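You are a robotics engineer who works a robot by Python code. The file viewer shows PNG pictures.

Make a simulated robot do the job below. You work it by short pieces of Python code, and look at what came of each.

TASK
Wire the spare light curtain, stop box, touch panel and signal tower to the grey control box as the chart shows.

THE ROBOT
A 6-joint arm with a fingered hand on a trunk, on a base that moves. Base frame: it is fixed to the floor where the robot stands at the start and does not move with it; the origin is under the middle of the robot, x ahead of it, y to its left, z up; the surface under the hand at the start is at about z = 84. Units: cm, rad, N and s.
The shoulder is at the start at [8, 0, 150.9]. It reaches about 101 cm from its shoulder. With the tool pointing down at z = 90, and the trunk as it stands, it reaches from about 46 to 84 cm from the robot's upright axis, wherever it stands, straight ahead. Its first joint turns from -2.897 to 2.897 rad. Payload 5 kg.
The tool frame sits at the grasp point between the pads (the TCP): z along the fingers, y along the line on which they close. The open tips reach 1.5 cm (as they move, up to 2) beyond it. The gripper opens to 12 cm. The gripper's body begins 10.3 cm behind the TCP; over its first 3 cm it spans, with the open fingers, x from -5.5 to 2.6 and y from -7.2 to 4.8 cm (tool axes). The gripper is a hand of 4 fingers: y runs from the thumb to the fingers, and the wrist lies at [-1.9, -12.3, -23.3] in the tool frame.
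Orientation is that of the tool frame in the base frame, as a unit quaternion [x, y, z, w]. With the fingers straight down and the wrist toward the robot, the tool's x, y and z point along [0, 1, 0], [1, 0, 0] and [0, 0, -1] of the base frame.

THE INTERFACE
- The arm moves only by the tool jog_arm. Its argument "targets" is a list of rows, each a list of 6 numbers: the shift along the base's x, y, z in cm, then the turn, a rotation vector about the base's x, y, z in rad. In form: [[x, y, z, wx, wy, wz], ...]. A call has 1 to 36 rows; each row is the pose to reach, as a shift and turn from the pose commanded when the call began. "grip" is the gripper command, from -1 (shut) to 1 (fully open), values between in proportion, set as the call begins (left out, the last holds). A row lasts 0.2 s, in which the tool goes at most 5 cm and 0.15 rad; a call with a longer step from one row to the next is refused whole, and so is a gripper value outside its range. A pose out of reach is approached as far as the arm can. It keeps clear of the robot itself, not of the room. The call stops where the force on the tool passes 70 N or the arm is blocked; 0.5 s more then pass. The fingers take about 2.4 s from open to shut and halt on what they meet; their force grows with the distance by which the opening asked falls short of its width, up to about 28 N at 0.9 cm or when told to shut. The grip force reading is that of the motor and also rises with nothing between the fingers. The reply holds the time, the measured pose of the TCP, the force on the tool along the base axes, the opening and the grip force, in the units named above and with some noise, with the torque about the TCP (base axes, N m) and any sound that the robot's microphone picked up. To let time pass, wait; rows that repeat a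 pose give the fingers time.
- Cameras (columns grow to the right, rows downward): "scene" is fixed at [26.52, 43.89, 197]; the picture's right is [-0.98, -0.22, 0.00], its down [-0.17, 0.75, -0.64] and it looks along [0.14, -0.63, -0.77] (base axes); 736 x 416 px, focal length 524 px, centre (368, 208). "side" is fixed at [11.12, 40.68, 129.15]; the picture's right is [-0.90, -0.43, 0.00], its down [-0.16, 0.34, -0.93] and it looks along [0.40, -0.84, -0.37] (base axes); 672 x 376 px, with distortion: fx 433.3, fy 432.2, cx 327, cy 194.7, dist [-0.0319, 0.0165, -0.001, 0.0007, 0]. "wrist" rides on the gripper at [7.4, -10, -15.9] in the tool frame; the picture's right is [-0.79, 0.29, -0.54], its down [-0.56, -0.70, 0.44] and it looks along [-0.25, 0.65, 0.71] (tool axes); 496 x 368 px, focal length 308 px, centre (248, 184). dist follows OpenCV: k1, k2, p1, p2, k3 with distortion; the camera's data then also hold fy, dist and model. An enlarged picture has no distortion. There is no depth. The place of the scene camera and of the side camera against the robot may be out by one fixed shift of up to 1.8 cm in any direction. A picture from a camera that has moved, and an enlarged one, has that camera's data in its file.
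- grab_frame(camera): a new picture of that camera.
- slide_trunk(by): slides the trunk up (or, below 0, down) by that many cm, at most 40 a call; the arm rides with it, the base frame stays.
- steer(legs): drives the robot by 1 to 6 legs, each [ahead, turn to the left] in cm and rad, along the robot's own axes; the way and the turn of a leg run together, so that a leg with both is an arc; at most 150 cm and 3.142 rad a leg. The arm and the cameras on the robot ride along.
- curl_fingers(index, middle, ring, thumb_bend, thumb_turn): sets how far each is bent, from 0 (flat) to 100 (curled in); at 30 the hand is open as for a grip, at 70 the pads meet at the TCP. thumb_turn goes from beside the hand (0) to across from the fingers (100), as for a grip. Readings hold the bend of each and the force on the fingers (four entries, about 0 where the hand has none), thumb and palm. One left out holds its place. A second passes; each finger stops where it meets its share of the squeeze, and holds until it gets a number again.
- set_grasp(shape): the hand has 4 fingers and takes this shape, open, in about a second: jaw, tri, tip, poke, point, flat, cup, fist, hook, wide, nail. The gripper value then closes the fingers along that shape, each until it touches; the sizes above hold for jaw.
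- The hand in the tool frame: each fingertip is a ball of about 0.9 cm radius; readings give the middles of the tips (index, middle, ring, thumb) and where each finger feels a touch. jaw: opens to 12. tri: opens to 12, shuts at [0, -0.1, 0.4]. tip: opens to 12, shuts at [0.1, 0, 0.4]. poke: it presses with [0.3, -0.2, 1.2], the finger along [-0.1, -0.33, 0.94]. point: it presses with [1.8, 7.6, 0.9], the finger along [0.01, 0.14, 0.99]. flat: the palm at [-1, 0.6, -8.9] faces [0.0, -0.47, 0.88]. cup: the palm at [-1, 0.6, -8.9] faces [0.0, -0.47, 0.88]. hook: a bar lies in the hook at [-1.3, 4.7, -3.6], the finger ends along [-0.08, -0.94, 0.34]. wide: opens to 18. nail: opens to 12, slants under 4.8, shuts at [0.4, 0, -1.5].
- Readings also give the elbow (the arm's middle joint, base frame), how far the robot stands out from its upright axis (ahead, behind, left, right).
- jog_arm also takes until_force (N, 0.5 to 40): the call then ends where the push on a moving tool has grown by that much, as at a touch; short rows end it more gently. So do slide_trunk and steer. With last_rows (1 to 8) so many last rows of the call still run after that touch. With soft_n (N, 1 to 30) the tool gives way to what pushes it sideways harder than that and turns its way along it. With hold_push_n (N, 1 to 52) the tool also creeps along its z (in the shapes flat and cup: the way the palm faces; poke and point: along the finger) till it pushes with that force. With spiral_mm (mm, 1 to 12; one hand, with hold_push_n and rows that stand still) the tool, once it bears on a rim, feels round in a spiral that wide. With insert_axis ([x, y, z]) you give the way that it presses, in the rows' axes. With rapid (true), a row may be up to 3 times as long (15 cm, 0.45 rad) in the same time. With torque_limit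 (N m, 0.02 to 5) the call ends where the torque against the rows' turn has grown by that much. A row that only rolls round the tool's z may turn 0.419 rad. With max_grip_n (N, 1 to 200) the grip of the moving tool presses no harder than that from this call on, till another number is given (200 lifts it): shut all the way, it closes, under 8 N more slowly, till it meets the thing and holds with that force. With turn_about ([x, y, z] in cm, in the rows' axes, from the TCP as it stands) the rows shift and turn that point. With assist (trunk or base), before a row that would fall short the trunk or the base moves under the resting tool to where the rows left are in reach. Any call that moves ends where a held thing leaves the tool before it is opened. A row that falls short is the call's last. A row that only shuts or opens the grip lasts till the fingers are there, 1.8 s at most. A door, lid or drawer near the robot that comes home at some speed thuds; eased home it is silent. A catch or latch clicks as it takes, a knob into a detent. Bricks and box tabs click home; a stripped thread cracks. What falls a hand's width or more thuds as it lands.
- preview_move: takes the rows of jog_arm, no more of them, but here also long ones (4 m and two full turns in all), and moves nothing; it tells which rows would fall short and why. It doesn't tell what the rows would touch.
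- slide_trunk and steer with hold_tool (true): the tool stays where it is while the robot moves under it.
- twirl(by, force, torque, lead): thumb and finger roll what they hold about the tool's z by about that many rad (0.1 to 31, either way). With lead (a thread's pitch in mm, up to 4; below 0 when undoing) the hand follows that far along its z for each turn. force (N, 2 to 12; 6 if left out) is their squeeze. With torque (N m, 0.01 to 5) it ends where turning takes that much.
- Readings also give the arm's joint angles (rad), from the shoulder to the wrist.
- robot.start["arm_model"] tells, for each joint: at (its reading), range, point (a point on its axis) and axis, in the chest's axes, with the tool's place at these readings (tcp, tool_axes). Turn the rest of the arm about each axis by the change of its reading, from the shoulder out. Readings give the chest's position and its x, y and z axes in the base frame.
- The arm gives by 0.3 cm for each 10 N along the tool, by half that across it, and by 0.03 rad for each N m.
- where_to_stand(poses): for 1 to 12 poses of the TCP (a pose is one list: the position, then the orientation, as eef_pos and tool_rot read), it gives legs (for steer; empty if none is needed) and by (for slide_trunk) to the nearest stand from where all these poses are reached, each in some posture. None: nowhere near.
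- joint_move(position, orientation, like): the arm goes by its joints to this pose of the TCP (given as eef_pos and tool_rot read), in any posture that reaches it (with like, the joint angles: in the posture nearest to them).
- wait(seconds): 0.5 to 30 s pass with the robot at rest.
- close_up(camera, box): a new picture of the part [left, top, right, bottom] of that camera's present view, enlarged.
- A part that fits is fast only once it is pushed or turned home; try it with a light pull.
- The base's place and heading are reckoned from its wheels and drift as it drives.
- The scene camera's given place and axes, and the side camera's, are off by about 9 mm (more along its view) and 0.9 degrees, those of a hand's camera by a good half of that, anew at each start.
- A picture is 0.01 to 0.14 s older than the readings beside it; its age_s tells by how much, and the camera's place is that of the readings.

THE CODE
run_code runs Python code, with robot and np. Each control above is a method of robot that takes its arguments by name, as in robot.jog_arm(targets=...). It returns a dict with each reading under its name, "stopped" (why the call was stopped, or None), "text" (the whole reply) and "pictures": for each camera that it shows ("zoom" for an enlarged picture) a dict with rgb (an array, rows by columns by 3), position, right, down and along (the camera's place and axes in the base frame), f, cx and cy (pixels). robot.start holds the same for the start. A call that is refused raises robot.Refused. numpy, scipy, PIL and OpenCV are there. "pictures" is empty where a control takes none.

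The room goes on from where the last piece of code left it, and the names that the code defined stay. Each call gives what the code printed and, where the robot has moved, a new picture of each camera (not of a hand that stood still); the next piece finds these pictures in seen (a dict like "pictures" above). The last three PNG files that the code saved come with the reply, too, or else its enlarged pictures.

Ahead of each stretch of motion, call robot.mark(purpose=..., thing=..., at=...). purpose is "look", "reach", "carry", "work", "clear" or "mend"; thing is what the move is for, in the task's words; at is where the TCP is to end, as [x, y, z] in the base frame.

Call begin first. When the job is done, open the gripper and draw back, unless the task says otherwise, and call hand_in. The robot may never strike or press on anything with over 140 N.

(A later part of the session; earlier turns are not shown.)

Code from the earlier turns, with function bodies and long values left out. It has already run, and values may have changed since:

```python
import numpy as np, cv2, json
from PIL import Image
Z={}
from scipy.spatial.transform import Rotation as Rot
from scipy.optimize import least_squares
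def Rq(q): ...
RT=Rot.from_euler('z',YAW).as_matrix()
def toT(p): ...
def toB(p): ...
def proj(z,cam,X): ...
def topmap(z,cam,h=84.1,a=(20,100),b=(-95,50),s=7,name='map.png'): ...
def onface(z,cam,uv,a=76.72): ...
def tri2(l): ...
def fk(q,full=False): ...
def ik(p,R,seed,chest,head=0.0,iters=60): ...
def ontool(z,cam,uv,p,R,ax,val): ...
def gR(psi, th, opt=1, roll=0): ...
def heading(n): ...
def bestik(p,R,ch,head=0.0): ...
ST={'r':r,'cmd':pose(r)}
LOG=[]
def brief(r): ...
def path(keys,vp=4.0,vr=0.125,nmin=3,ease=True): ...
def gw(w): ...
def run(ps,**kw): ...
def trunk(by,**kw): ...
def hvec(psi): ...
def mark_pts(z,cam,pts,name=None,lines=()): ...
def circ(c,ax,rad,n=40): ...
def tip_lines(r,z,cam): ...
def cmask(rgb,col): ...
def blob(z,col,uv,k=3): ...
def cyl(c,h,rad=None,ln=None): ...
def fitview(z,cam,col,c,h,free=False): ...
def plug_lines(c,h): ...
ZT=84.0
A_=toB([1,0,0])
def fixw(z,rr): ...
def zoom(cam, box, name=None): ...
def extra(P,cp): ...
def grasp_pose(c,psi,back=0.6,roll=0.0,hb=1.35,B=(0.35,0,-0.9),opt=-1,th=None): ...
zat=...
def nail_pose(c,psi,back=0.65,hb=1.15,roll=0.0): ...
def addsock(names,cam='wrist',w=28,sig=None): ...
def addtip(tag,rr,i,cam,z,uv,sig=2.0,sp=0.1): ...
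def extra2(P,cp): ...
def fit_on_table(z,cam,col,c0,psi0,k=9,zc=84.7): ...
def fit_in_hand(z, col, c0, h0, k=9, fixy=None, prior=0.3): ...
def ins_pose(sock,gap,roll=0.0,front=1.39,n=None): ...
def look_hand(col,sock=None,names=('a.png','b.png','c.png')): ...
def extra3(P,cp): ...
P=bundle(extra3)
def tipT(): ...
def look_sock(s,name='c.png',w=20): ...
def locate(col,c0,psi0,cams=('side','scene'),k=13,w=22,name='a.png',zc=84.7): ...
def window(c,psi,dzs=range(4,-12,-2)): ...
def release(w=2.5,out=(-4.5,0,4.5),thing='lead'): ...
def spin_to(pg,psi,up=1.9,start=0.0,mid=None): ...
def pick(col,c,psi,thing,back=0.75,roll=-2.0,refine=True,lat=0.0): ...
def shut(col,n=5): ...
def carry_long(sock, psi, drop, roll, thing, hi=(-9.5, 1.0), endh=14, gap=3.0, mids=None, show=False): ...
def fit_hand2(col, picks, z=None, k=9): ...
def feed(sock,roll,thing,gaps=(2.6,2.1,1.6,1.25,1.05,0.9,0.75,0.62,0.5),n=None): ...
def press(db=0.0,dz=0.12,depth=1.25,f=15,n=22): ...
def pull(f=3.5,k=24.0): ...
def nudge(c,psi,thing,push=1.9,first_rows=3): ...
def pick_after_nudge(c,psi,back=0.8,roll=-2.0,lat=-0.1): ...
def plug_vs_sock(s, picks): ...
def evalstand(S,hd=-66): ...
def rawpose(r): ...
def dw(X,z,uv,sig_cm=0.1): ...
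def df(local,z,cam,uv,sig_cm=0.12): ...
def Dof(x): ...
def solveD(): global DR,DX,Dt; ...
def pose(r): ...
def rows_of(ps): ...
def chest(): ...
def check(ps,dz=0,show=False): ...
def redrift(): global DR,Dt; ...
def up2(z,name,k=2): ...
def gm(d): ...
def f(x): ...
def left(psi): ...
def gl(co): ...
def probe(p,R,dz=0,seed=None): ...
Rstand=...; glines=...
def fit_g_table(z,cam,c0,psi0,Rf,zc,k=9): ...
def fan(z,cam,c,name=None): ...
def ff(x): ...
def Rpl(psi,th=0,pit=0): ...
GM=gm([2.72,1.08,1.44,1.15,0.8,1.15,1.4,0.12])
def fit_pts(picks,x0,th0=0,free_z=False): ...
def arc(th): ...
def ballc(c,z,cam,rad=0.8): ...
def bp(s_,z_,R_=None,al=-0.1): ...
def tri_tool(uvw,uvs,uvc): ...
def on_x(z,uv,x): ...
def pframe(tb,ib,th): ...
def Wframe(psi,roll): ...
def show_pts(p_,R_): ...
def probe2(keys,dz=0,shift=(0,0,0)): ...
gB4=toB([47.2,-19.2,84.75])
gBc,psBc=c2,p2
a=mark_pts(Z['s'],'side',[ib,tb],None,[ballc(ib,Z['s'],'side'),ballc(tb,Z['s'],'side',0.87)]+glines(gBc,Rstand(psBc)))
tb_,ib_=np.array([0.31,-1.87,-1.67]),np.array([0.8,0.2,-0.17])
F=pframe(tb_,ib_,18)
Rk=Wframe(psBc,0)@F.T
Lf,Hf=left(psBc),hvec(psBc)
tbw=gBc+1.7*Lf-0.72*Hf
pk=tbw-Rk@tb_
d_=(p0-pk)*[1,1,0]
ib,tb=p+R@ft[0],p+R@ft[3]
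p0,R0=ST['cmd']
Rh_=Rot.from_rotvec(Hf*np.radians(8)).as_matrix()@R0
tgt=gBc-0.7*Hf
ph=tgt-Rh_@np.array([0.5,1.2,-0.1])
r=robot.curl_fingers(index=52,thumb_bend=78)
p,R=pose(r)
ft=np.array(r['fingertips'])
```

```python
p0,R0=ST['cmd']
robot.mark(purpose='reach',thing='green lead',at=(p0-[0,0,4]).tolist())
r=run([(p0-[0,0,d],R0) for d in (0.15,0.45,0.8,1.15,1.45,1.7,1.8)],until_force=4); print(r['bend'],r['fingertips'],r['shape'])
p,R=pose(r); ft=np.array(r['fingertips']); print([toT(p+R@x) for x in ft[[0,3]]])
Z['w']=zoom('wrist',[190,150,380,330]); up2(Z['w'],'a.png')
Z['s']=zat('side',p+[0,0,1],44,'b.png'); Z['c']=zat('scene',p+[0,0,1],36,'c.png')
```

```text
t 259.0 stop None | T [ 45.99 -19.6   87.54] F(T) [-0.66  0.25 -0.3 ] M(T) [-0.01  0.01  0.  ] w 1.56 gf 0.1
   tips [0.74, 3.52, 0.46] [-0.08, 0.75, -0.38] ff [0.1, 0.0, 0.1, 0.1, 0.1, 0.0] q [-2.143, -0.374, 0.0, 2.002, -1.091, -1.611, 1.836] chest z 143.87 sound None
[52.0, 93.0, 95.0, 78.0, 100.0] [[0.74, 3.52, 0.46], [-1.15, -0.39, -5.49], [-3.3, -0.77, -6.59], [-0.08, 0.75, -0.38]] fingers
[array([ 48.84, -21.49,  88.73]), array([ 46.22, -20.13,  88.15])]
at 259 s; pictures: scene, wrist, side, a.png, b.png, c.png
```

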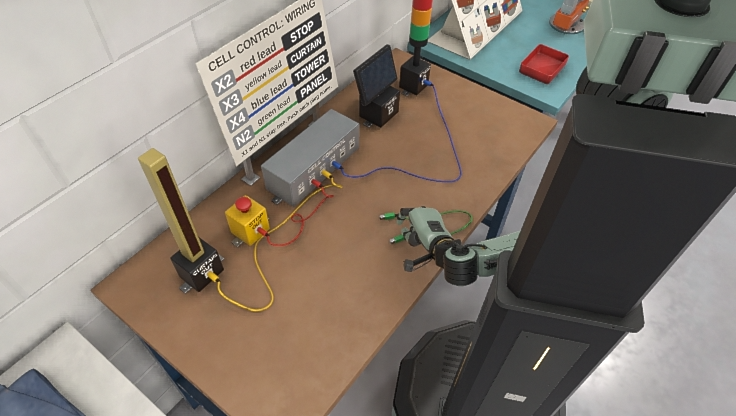

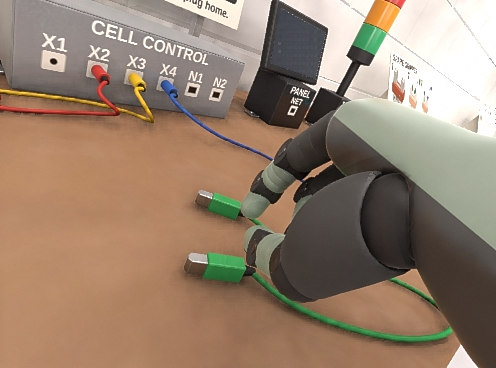

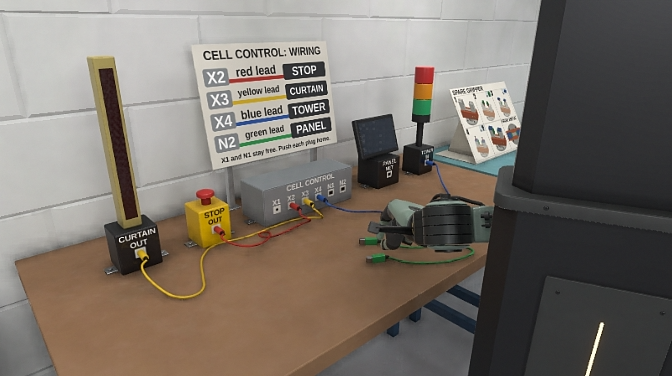

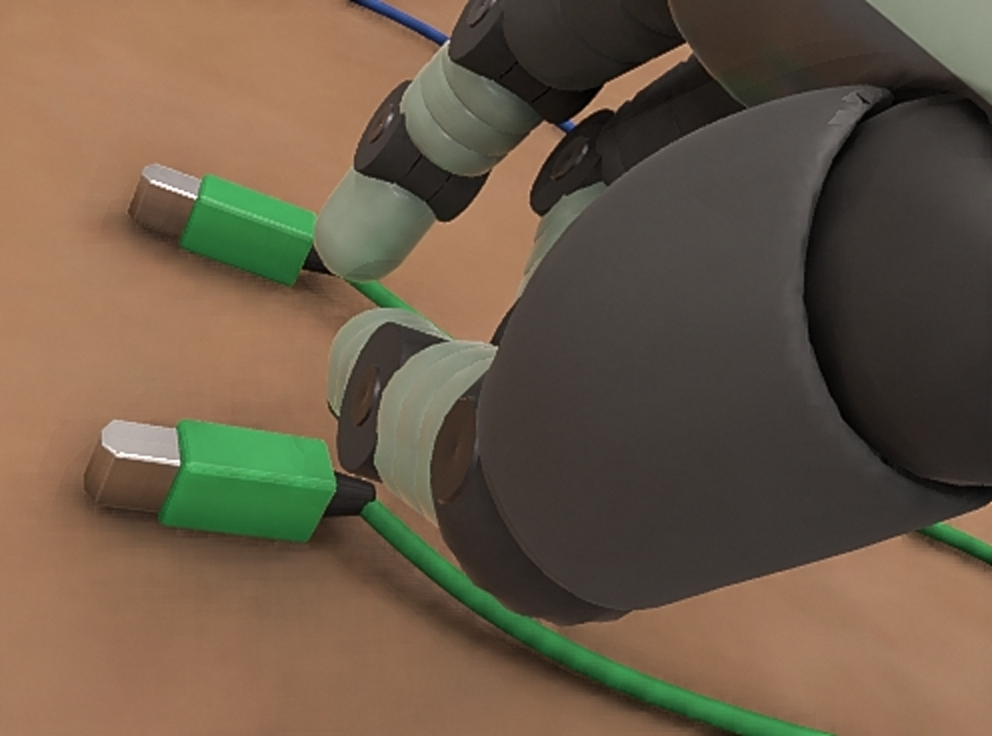

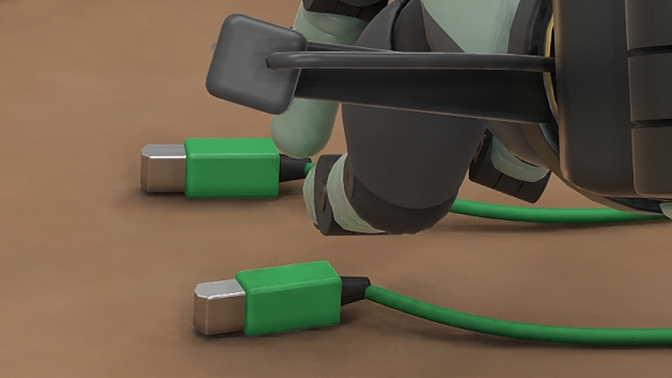

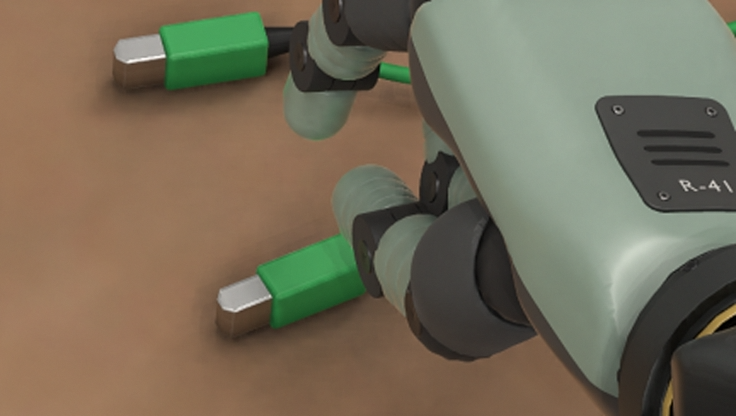

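```python
o_=toB([0.05,0.2,0])
def tri_tool2(obs_):
    def f(x):
        X=p+R@x; out=[]
        for cam,uv in obs_:
            z=Z[cam[0] if cam!='scene' else 'c']; sc=z['f']/np.linalg.norm(X-z['position'])
            out.append((proj(z,cam,X+(0 if cam=='wrist' else o_))[0]-np.array(uv)/(2 if cam=='wrist' else 1))/sc)
        return np.concatenate(out)
    s=least_squares(f,[1.0,2,-3]); return s.x.round(2),s.fun.round(2)
print('idx ball',tri_tool2([('wrist',(368,226)),('side',(302,126)),('scene',(316,108))]),ft[0])
print('th DIP',tri_tool2([('wrist',(370,398)),('side',(323,196)),('scene',(362,254))]))
print('th MCP',tri_tool2([('wrist',(454,452)),('side',(348,196)),('scene',(410,312))]))
print('idx DIP',tri_tool2([('wrist',(381,127)),('scene',(299,65))]))
print('idx PIP',tri_tool2([('wrist',(482,5)),('scene',(333,8))]))
print('mid PIP',tri_tool2([('wrist',(574,160)),('scene',(434,178))]))
c2,p2,e=fit_g_table(Z['w'],'wrist',gBc,psBc,Rstand,84.74,k=13); print('wrist',toT(c2),p2,e,toT(gBc))
```

```text
idx ball (array([0.84, 3.36, 0.07]), array([ 0.  ,  0.12, -0.06, -0.09,  0.01, -0.02])) [0.74 3.52 0.46]
th DIP (array([ 0.93, -1.01, -2.22]), array([-0.03,  0.02, -0.03, -0.02,  0.05, -0.02]))
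th MCP (array([ 1.18, -3.09, -5.11]), array([-0.11,  0.17,  0.04, -0.15, -0.  , -0.06]))
idx DIP (array([ 1.97,  4.01, -1.59]), array([ 0.,  0., -0.,  0.]))
idx PIP (array([ 2.18,  4.74, -4.35]), array([ 0.04,  0.01, -0.04,  0.  ]))
mid PIP (array([ 1.68, -0.35, -7.51]), array([ 0.27,  0.15, -0.32, -0.03]))
wrist [ 47.29 -19.6   84.74] 66.42966807135645 2.200926244825897 [ 47.12 -19.4   84.74]
at 259 s; pictures: none, as the robot has not moved
```

```python
r=robot.curl_fingers(index=46,thumb_bend=80,thumb_turn=95); ST['r']=r; LOG.append(r); brief(r); print(r['bend'],r['fingertips'],r['shape'])
p,R=pose(r); ft=np.array(r['fingertips']); print([toT(p+R@x) for x in ft[[0,3]]])
```

```text
t 259.8 stop None | T [ 45.98 -19.6   87.54] F(T) [-0.04  0.09 -1.2 ] M(T) [-0.    0.01  0.  ] w 1.98 gf 0.1
   tips [0.82, 4.46, 0.49] [1.09, 1.06, -0.59] ff [0.0, 0.1, 0.0, 0.0, 0.1, 0.0] q [-2.143, -0.375, 0.0, 2.002, -1.089, -1.611, 1.836] chest z 143.87 sound None
[46.0, 93.0, 95.0, 80.0, 99.0] [[0.82, 4.46, 0.49], [-1.15, -0.39, -5.49], [-3.3, -0.77, -6.59], [1.09, 1.06, -0.59]] fingers
[array([ 49.48, -22.08,  89.1 ]), array([ 47.04, -19.48,  88.77])]
at 260 s; pictures: scene, wrist, side
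```

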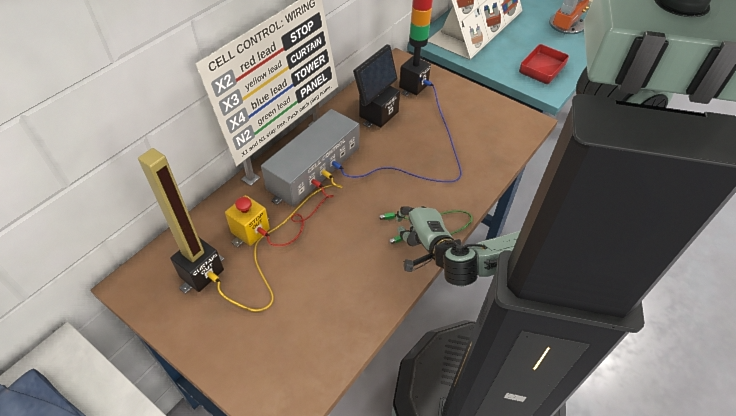

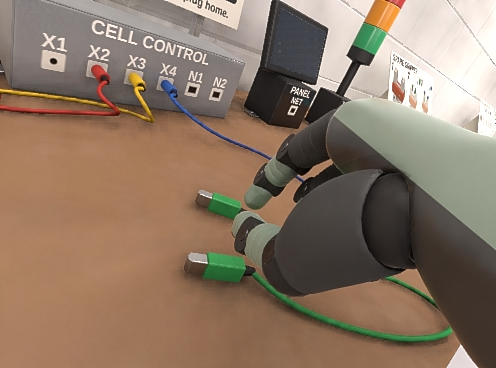

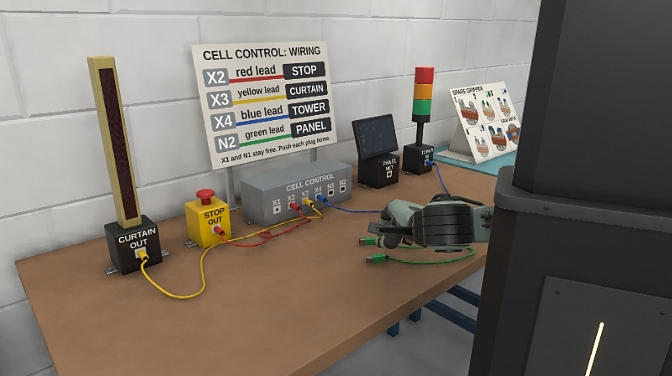

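```python
x=fit_pts([(Z['s'],'side',GM[i],uv) for i,uv in ((0,(235,271)),(1,(327,260)),(2,(342,279)),(3,(247,291)),(4,(245,335)),(5,(339,322)),(6,(207,300)),(7,(206,335)))]+[(Z['c'],'scene',GM[i],uv) for i,uv in ((0,(257,267)),(3,(274,295)),(4,(273,329)),(6,(238,312)),(7,(235,338)))],[47.1,-19.2,62])
psBc=0.5*(x[2]+62.7); gBc=toB([x[0],x[1]-0.2,84.75]); Lf,Hf=left(psBc),hvec(psBc); print(toT(gBc),psBc)
tb_,ib_=np.array([0.98,1.1,-0.62]),np.array([0.78,3.42,0.47]); F=pframe(tb_,ib_,8)
Rk=Wframe(psBc,0)@F.T
tbw=gBc+1.68*Lf-0.68*Hf; tbw[2]=ZT+1.15; pk=tbw-Rk@tb_
robot.mark(purpose='reach',thing='green lead',at=pk.tolist())
ps=path([(pk+[0,0,1.75],Rk)],vp=1.5,vr=0.06); check(ps)
r=run(ps); print(r['bend'],r['fingertips'])
p,R=pose(r); ft=np.array(r['fingertips']); ib,tb=p+R@ft[0],p+R@ft[3]
def rel(): print('thumb left %.2f along %.2f z %.2f | index left %.2f along %.2f z %.2f'%((tb-gBc)@Lf,(tb-gBc)@Hf,tb[2]-ZT,(ib-gBc)@Lf,(ib-gBc)@Hf,ib[2]-ZT))
rel()
Z['w']=zoom('wrist',[180,165,310,285]); Z['c']=zat('scene',gBc+[0,0,1],22); Z['s']=zat('side',gBc+[0,0,1],30)
mark_pts(Z['w'],'wrist',[ib,tb],'a.png',[ballc(ib,Z['w'],'wrist'),ballc(tb,Z['w'],'wrist',0.87)]+glines(gBc,Rstand(psBc)))
mark_pts(Z['c'],'scene',[ib+o_,tb+o_],'c.png',[ballc(ib+o_,Z['c'],'scene'),ballc(tb+o_,Z['c'],'scene',0.87)]+glines(gBc+o_,Rstand(psBc)))
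mark_pts(Z['s'],'side',[ib+o_,tb+o_],'b.png',[ballc(ib+o_,Z['s'],'side'),ballc(tb+o_,Z['s'],'side',0.87)]+glines(gBc+o_,Rstand(psBc)))
```

```text
plug [ 47.26 -19.27  63.91  -0.27  84.75] res 0.029
[ 47.26 -19.47  84.75] 63.305099526724696
rows 8 ik worst 0.01 q end [-2.13 -0.51  0.    2.04 -1.1  -1.32  1.66] min [-2.14 -0.51  0.    2.01 -1.1  -1.59  1.66] max [-2.13 -0.39  0.    2.04 -1.09 -1.32  1.83]
t 261.7 stop None | T [ 44.29 -19.77  85.75] F(T) [-0.34  0.51  0.6 ] M(T) [ 0.01 -0.01 -0.05] w 1.98 gf 0.0
   tips [0.82, 4.46, 0.49] [1.09, 1.06, -0.59] ff [0.1, 0.1, 0.0, 0.0, 0.1, 0.0] q [-2.143, -0.508, 0.0, 2.028, -1.107, -1.342, 1.665] chest z 143.87 sound None
[46.0, 93.0, 95.0, 80.0, 99.0] [[0.82, 4.46, 0.49], [-1.15, -0.39, -5.49], [-3.3, -0.77, -6.59], [1.09, 1.06, -0.59]]
thumb left 1.90 along -0.61 z 2.89 | index left -1.64 along -0.69 z 3.38
at 262 s; pictures: scene, wrist, side, a.png, c.png, b.png
```

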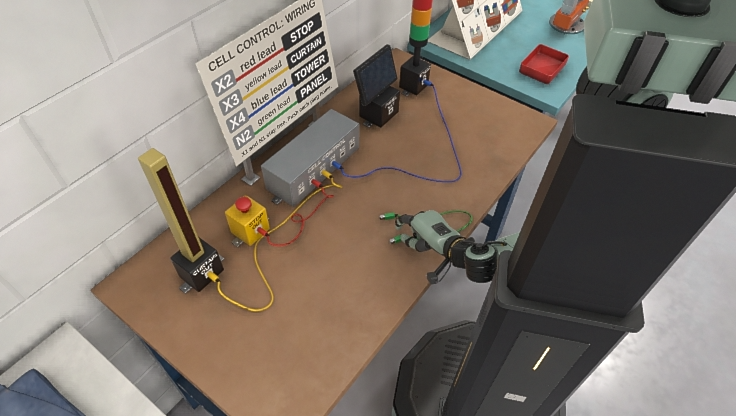

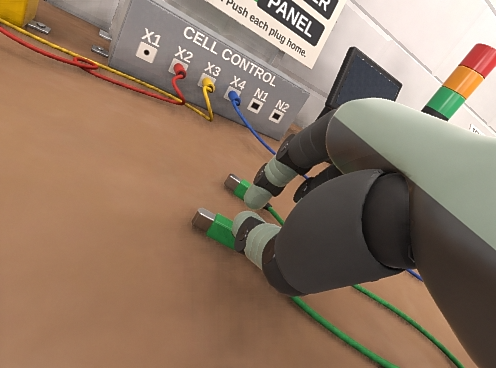

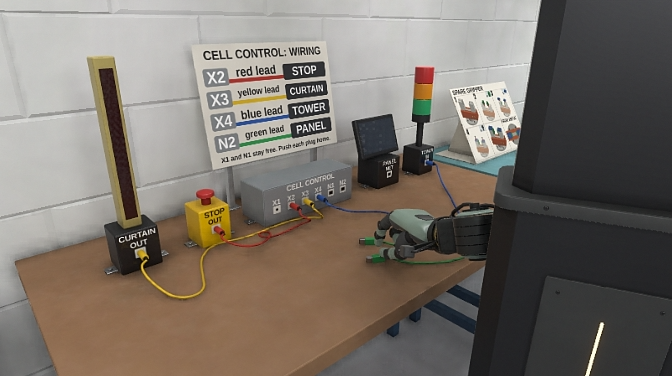

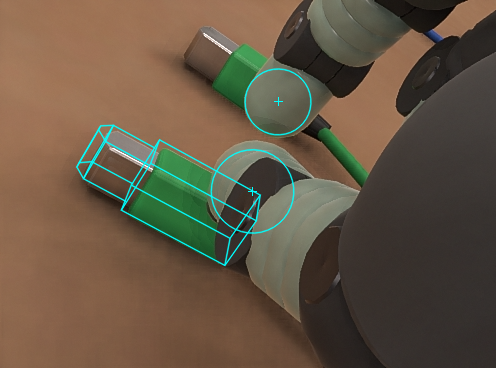

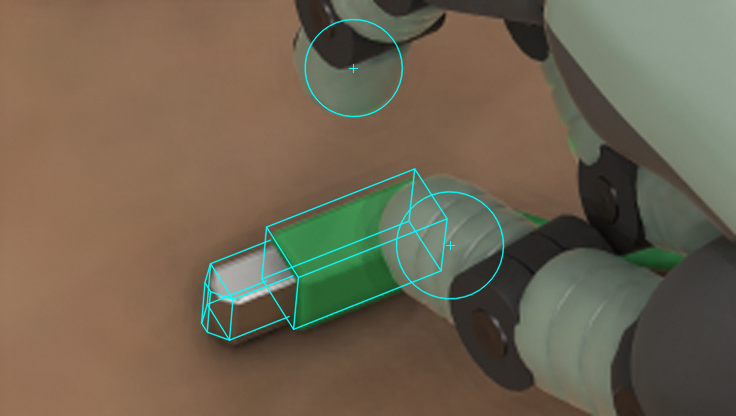

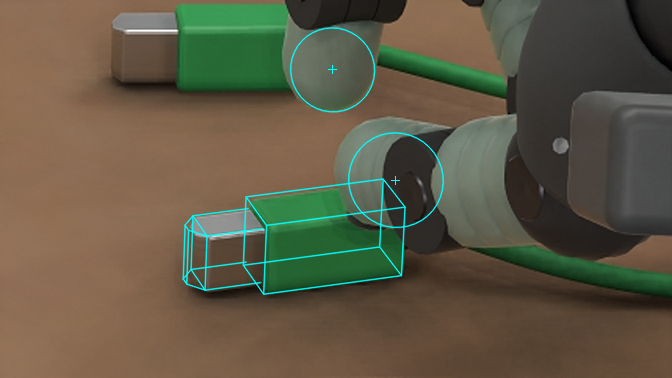

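```python
p0,R0=ST['cmd']
r=run([(p0-[0,0,d],R0) for d in (0.3,0.7,1.1,1.35,1.52,1.66,1.78,1.9,2.0)],until_force=2.5); print(r.get('touch'),r['bend'])
p,R=pose(r); ft=np.array(r['fingertips']); ib,tb=p+R@ft[0],p+R@ft[3]; rel()
if r.get('touch') and r['touch'][3]: tp=p+R@np.array(r['touch'][3]); print('touch left',(tp-gBc)@Lf,'along',(tp-gBc)@Hf,'z',tp[2]-ZT)
Z['w']=zoom('wrist',[180,155,310,275],'a.png'); Z['c']=zat('scene',gBc+[0,0,0.3],22,'c.png'); Z['s']=zat('side',gBc+[0,0,0.3],30,'b.png')
```

```text
t 264.0 stop None | T [ 44.58 -19.83  83.82] F(T) [-0.84  0.17  1.4 ] M(T) [-0.01 -0.01 -0.03] w 2.02 gf 1.0
   tips [0.82, 4.46, 0.49] [1.09, 1.06, -0.59] ff [0.1, 0.1, 0.0, 0.0, 1.7, 0.0] q [-2.136, -0.497, 0.0, 1.965, -1.119, -1.314, 1.71] chest z 143.87 sound None
[None, None, None, [0.37, 1.31, 0.51]] [46.0, 93.0, 95.0, 79.0, 99.0]
thumb left 1.61 along -0.53 z 0.96 | index left -1.93 along -0.61 z 1.45
touch left 0.8549408489218268 along -1.0713063279689246 z -0.009060491465845644
at 264 s; pictures: scene, wrist, side, a.png, c.png, b.png
```

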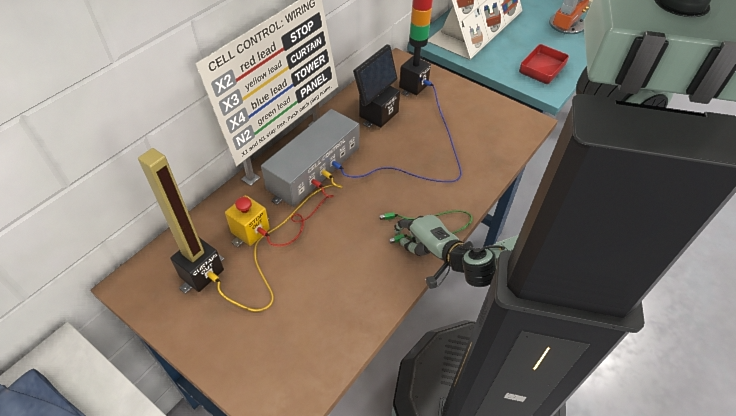

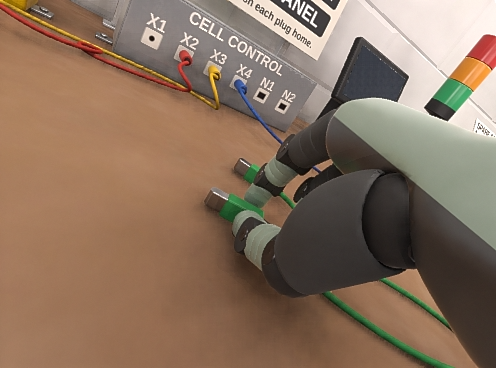

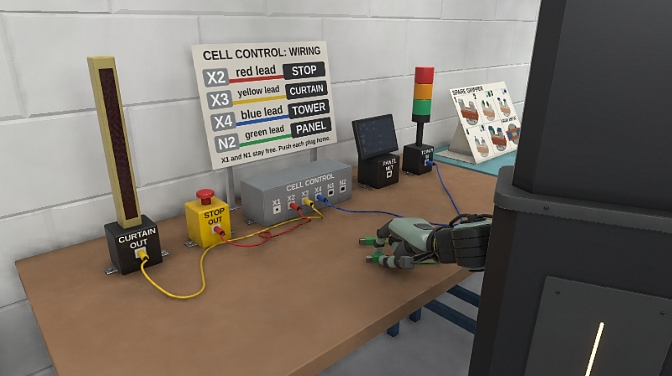

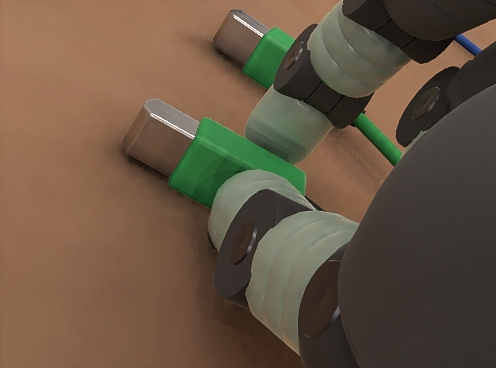

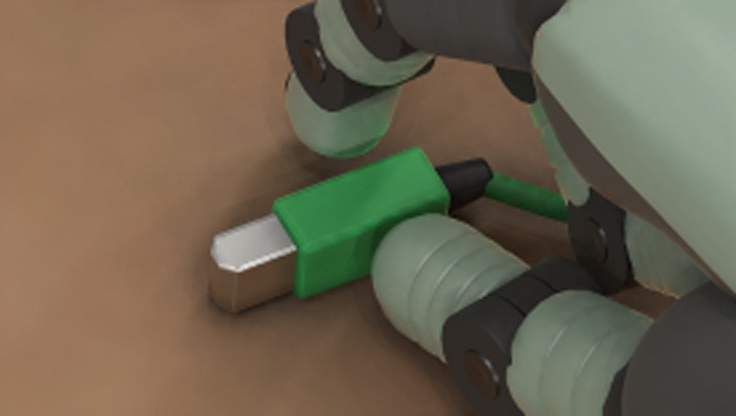

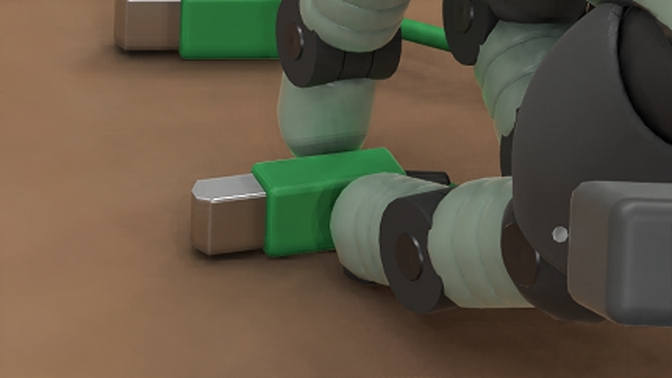

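```python
r=robot.curl_fingers(index=62); ST['r']=r; LOG.append(r); brief(r); print(r['bend'],r['fingertips'],r.get('touch'))
p,R=pose(r); ft=np.array(r['fingertips']); ib,tb=p+R@ft[0],p+R@ft[3]; rel()
for i in (0,3):
    if r.get('touch') and r['touch'][i]: tp=p+R@np.array(r['touch'][i]); print(i,'touch left',(tp-gBc)@Lf,'along',(tp-gBc)@Hf,'z',tp[2]-ZT)
Z['w']=zoom('wrist',[180,155,310,275],'a.png'); Z['c']=zat('scene',gBc+[0,0,0.3],22,'c.png'); Z['s']=zat('side',gBc+[0,0,0.3],30,'b.png')
```

```text
t 265.3 stop None | T [ 44.64 -19.75  84.  ] F(T) [ 1.79 -0.08  5.9 ] M(T) [-0.03 -0.08 -0.04] w 1.21 gf 6.5
   tips [0.83, 3.52, 0.57] [1.07, 1.15, -0.53] ff [3.6, 0.0, 0.1, 0.1, 9.3, 0.0] q [-2.136, -0.497, 0.0, 1.965, -1.122, -1.314, 1.712] chest z 143.87 sound None
[52.0, 93.0, 95.0, 80.0, 99.0] [[0.83, 3.52, 0.57], [-1.15, -0.39, -5.49], [-3.3, -0.77, -6.59], [1.07, 1.15, -0.53]] [[0.91, 2.94, 0.18], None, None, [0.69, 1.49, 0.33]]
thumb left 1.49 along -0.44 z 1.12 | index left -1.14 along -0.50 z 1.16
0 touch left -0.43930520405799406 along -0.4804570865572131 z 1.2630535706303618
3 touch left 0.7796935959283804 along -0.6824061344928845 z 0.4589027715449845
at 265 s; pictures: scene, wrist, side, a.png, c.png, b.png
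```

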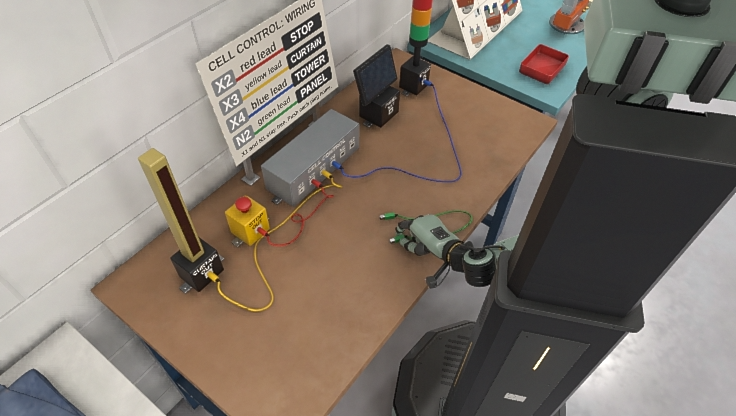

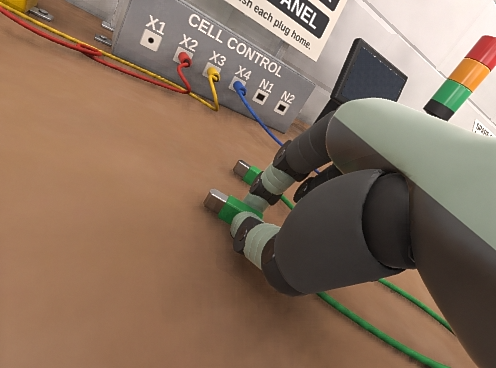

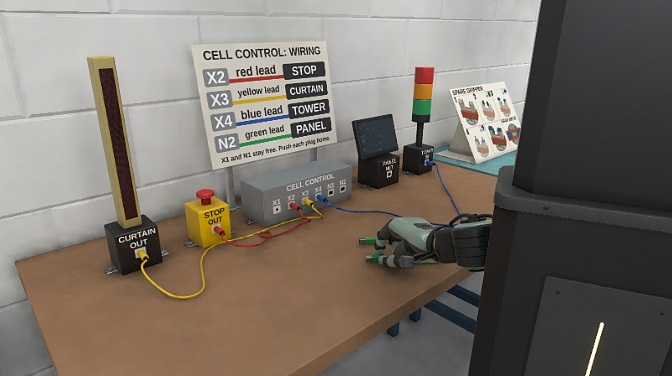

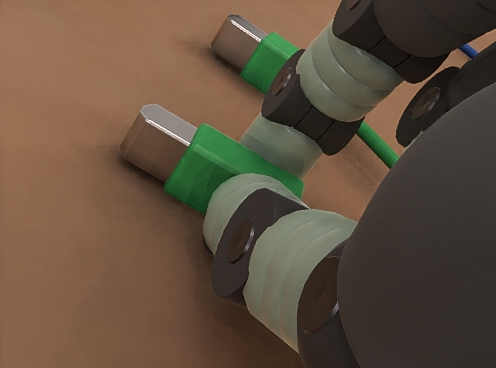

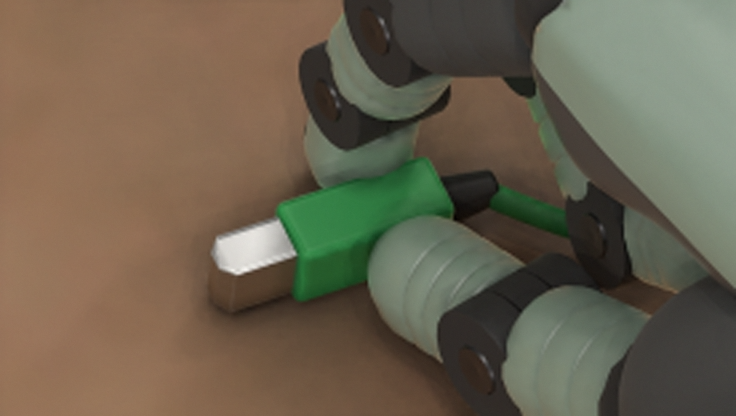

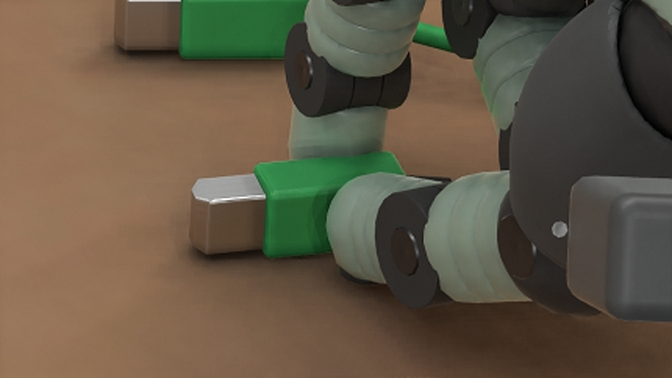

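```python
cw=gBc+0.1*Lf+0.03*Hf; cw[2]=ZT+0.78
GH={'c':R.T@(cw-p),'R':R.T@Rpl(61.5,-2)}; print(GH)
def gpose(c,psi,roll,pit=0):
    R_=Rpl(psi,roll,pit)@GH['R'].T; return np.array(c)-R_@GH['c'],R_
HANDPTS={'cam':([7.4,-10,-15.9],1.9),'wrist':([-1.9,-12.3,-23.3],6),'MCP':([1.6,3.5,-8.3],1.5),'PIP':([1.1,4.9,-4.2],1.15),'DIP':([0.95,4.05,-1.5],1.05),'ringMCP':([-4.4,3.5,-8.8],1.5),'ringPIP':([-3.8,3.2,-3.8],1.1),'thDIP':([1.1,-0.8,-2.3],1.15),'thMCP':([1.1,-2.9,-5.2],1.4),'thBase':([0.6,-4,-11],2.3)}
def lowest(p_,R_):
    h={k:(p_+R_@np.array(v[0]))[2]-v[1]-ZT for k,v in HANDPTS.items()}; k=min(h,key=h.get); return k,round(h[k],1)
keys=[gpose(cw+[0,0,3.5]+toB([0.3,-0.3,0]),60,2),gpose(toB([56,-26,93]),36,42),gpose(toB([66,-34.5,91.8]),8,82),gpose(P['N2']-6.0*A_+[0,0,0.9],0,90)]
ps=path(keys,vp=3.0,vr=0.11); check(ps)
for p_,R_ in ps: print(toT(p_+R_@GH['c']).round(1),lowest(p_,R_),toT(p_+R_@np.array(HANDPTS['cam'][0])).round(0))
fin=gpose(P['N2']-1.39*A_,0,90); show_pts(*fin); print(lowest(*fin)); check(ps+[fin])
print(robot.preview_move(targets=rows_of(ps+[fin]))['text'][:300])
Z['c2']=zoom('scene',[280,110,500,260]); topmap(Z['c2'],'scene',h=84.3,a=(30,85),b=(-70,-5),s=12,name='a.png')
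```

```text
{'c': array([1.39, 2.25, 0.45]), 'R': array([[ 0.98,  0.1 ,  0.14],
       [ 0.03, -0.91,  0.41],
       [ 0.17, -0.4 , -0.9 ]])}
rows 21 ik worst 0.0 q end [-0.71  0.4   0.    1.39  0.53 -1.81  1.4 ] min [-2.12 -0.51  0.    1.39 -1.09 -1.98  1.04] max [-0.71  0.4   0.    2.32  0.53 -1.31  1.67]
[ 47.1 -19.5  85.5] ('thDIP', np.float64(1.5)) [32. -8. 96.]
[ 47.3 -19.6  87.6] ('thDIP', np.float64(3.7)) [33. -8. 98.]
[ 47.9 -20.   89.2] ('thDIP', np.float64(5.6)) [ 35.  -9. 102.]
[ 48.7 -20.6  90.3] ('thDIP', np.float64(7.0)) [ 37.  -9. 104.]
[ 49.8 -21.3  91.2] ('DIP', np.float64(8.3)) [ 40. -10. 107.]
[ 51.  -22.2  92. ] ('DIP', np.float64(8.9)) [ 43. -12. 109.]
[ 52.3 -23.1  92.6] ('DIP', np.float64(9.3)) [ 46. -13. 110.]
[ 53.6 -24.1  92.9] ('DIP', np.float64(9.5)) [ 49. -15. 112.]
[ 54.9 -25.1  93.1] ('DIP', np.float64(9.4)) [ 52. -17. 113.]
[ 56.1 -26.   93. ] ('DIP', np.float64(9.1)) [ 54. -19. 113.]
[ 57.2 -27.   92.8] ('DIP', np.float64(8.8)) [ 57. -22. 113.]
[ 58.3 -28.   92.7] ('DIP', np.float64(8.4)) [ 59. -25. 114.]
[ 59.4 -29.1  92.6] ('DIP', np.float64(8.0)) [ 61. -27. 114.]
[ 60.5 -30.2  92.4] ('DIP', np.float64(7.7)) [ 62. -30. 114.]
[ 61.7 -31.4  92.2] ('DIP', np.float64(7.3)) [ 64. -33. 113.]
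[ 63.  -32.5  92.1] ('DIP', np.float64(6.9)) [ 66. -36. 113.]
[ 64.4 -33.5  91.9] ('DIP', np.float64(6.5)) [ 68. -39. 112.]
[ 66.  -34.5  91.8] ('DIP', np.float64(6.2)) [ 70. -42. 111.]
[ 68.3 -35.5  90.7] ('DIP', np.float64(4.9)) [ 72. -45. 110.]
[ 69.9 -36.2  89.5] ('DIP', np.float64(3.6)) [ 73. -46. 108.]
[ 70.7 -36.5  89. ] ('DIP', np.float64(3.0)) [ 73. -47. 107.]
     {'cam': [78.1, -47.0, 106.4], 'wrist': [67.6, -51.4, 110.5], 'MCP': [74.1, -44.9, 90.5], 'PIP': [74.3, -41.7, 87.5], 'DIP': [74.6, -38.9, 87.2], 'ringMCP': [68.1, -44.5, 90.1], 'ringPIP': [69.5, -40.0, 88.4], 'thDIP': [74.5, -37.7, 91.9], 'thMCP': [73.9, -39.4, 95.0], 'thBase': [72.4, -44.1, 98.3]}
('DIP', np.float64(2.1))
rows 22 ik worst 0.01 q end [-0.74  0.51  0.    1.18  0.52 -1.71  1.37] min [-2.12 -0.51  0.    1.18 -1.09 -1.98  1.04] max [-0.71  0.51  0.    2.32  0.53 -1.31  1.67]
every row is in reach
fingertips at the last pose, as now bent (base frame): [[52.3, -64.6, 86.8], [47.9, -66.5, 92.7], [45.6, -66.1, 93.3], [52.3, -64.7, 89.5]]
at 265 s; pictures: scene, wrist, side, a.png
```

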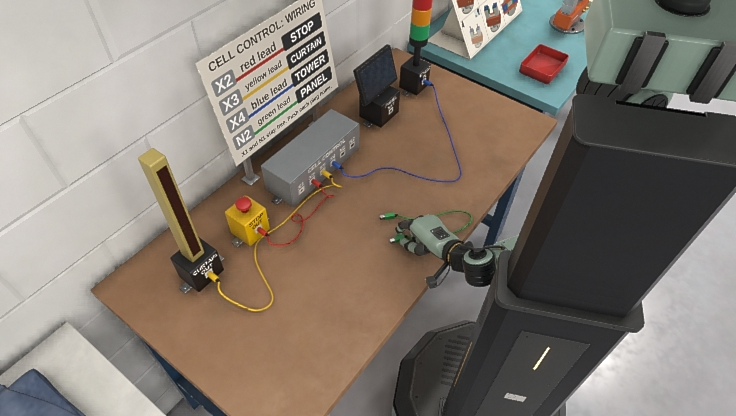

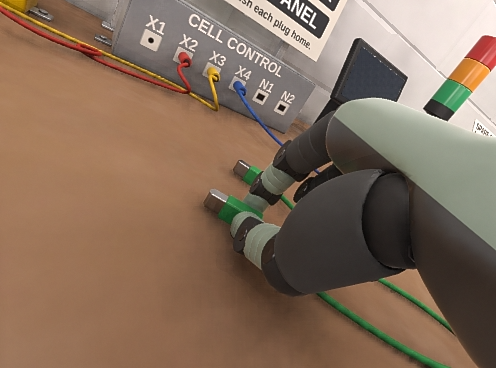

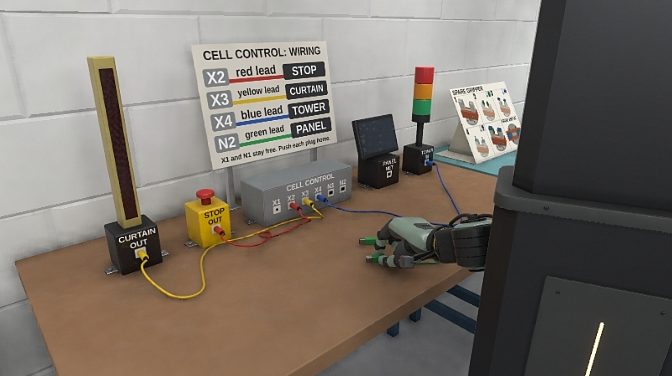

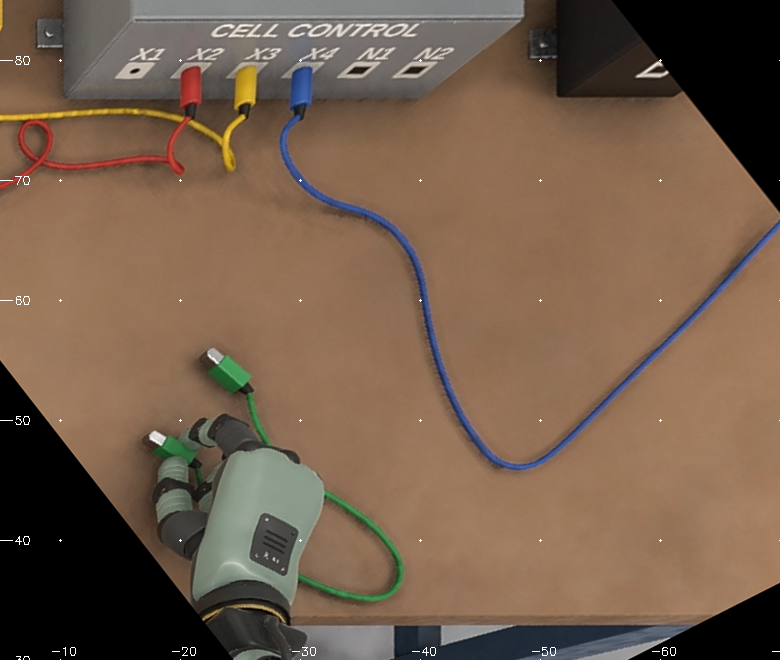

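```python
robot.mark(purpose='carry',thing='green lead',at=fin[0].tolist())
r=run(ps); print(r['bend'],r.get('touch'),r.get('heard'))
def look_g(sock=None,wbox=(180,155,310,275),ws=26,wc=20,off=None):
    r=ST['r']; p,R=pose(r); c,Rm=p+R@GH['c'],R@GH['R']; off=o_ if off is None else off
    Z['w']=zoom('wrist',wbox); Z['s']=zat('side',c+A_,ws); Z['c']=zat('scene',c+A_,wc)
    sq=[] if sock is None else [P[sock]+toB([0,0,0])+np.array([[0,.65,.465],[0,-.65,.465],[0,-.65,-.465],[0,.65,-.465],[0,.65,.465]])@RT.T]
    Image.fromarray(np.hstack([Z['w']['rgb'],mark_pts(Z['w'],'wrist',[],None,glines(c,Rm)+sq)])).save('a.png')
    Image.fromarray(np.hstack([Z['s']['rgb'],mark_pts(Z['s'],'side',[],None,glines(c+off,Rm)+sq)])).save('b.png')
    Image.fromarray(np.hstack([Z['c']['rgb'],mark_pts(Z['c'],'scene',[],None,glines(c+off,Rm)+sq)])).save('c.png')
look_g('N2',wbox=(140,140,310,270))
```

```text
t 270.0 stop None | T [ 69.31 -35.86  91.09] F(T) [ 0.16  0.62 -0.9 ] M(T) [ 0.   -0.01  0.03] w 1.11 gf 5.8
   tips [0.81, 3.7, 0.59] [1.12, 1.42, -0.74] ff [5.4, 0.0, 0.0, 0.1, 5.2, 0.0] q [-0.717, 0.401, 0.0, 1.393, 0.527, -1.808, 1.401] chest z 143.99 sound None
[51.0, 93.0, 95.0, 82.0, 99.0] [[0.92, 3.16, 0.2], None, None, [0.87, 1.99, -0.22]] None
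at 270 s; pictures: scene, wrist, side, a.png, b.png, c.png
```

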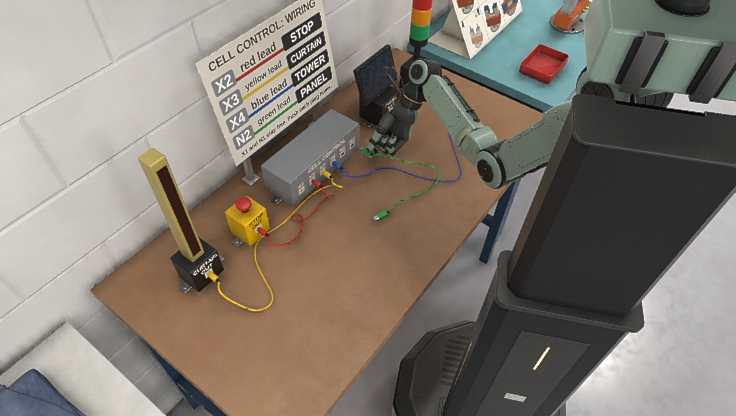

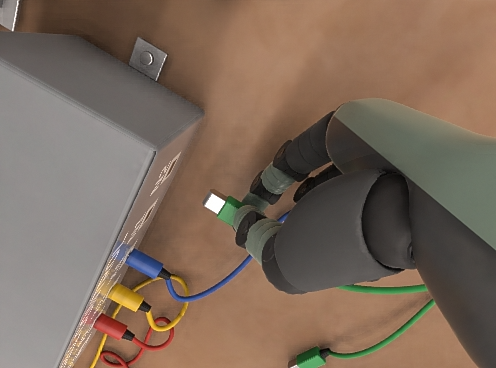

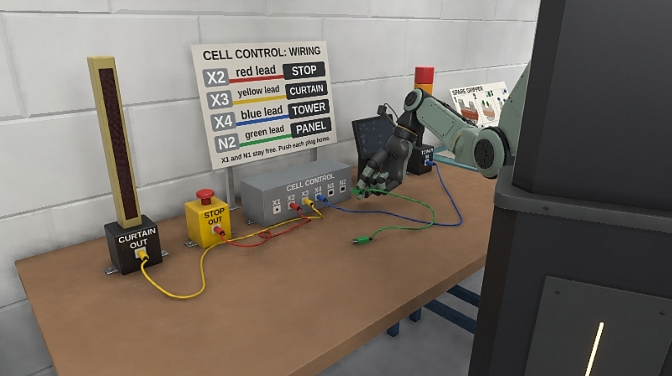

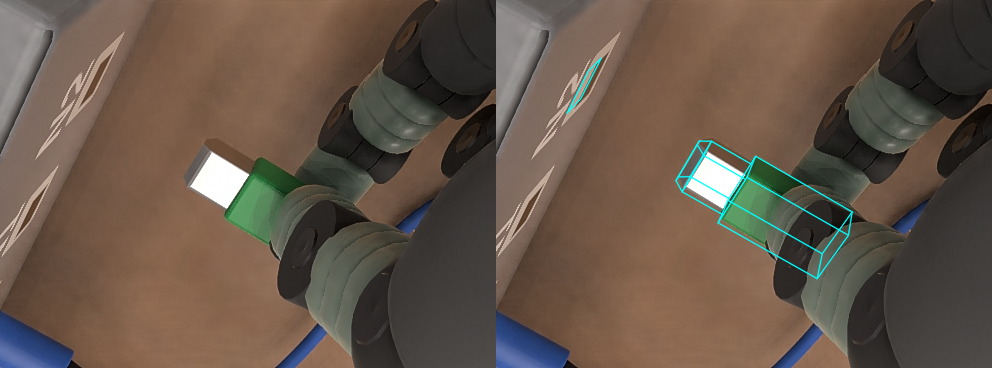

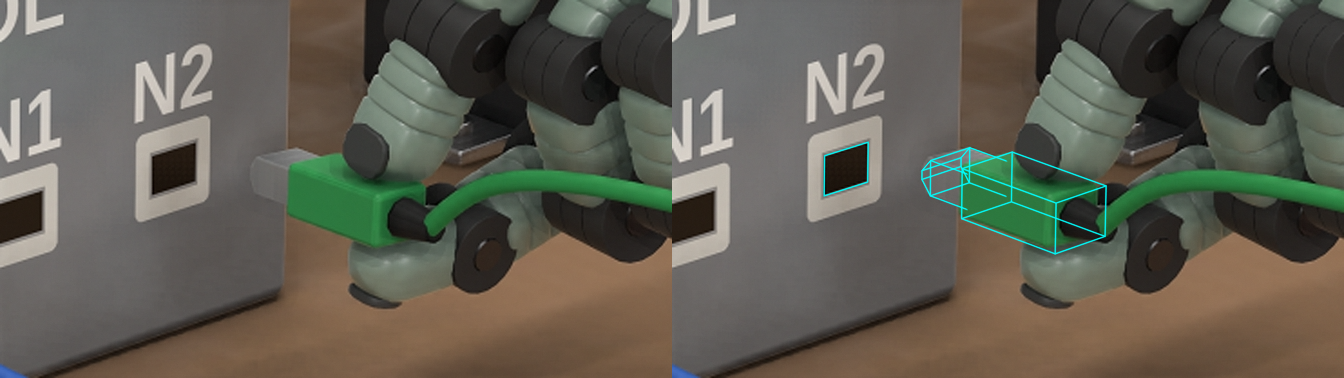

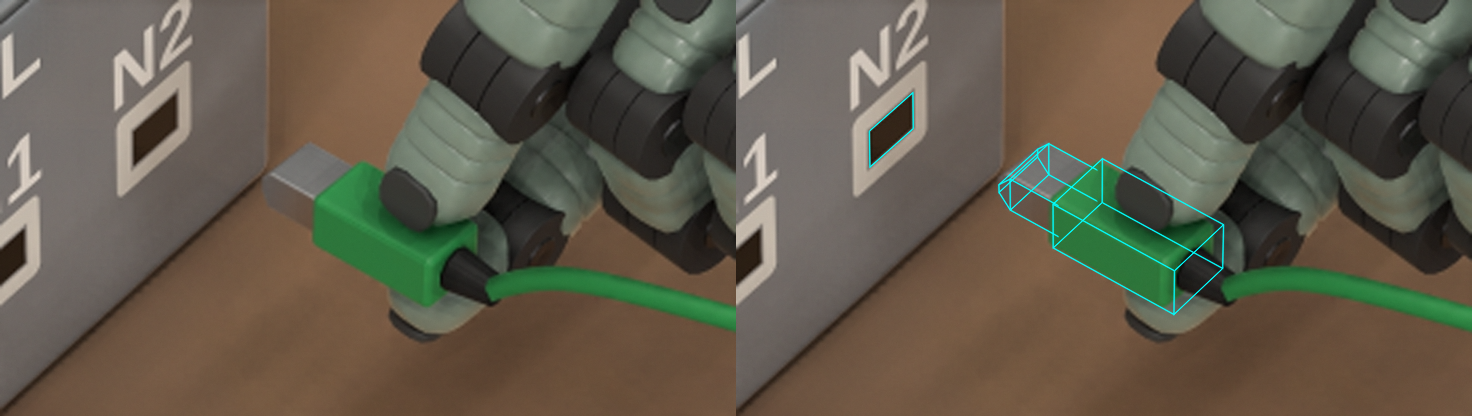

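```python
p,R=pose(ST['r']); c=p+R@GH['c']
Z['s']=zat('side',c+2.0*A_,20); Z['c']=zat('scene',c+2.0*A_,15); Z['w']=zoom('wrist',[150,150,260,232])
up2(Z['w'],'a.png',2.5); up2(Z['s'],'b.png'); up2(Z['c'],'c.png')
```

```text
at 270 s; pictures: a.png, b.png, c.png
```

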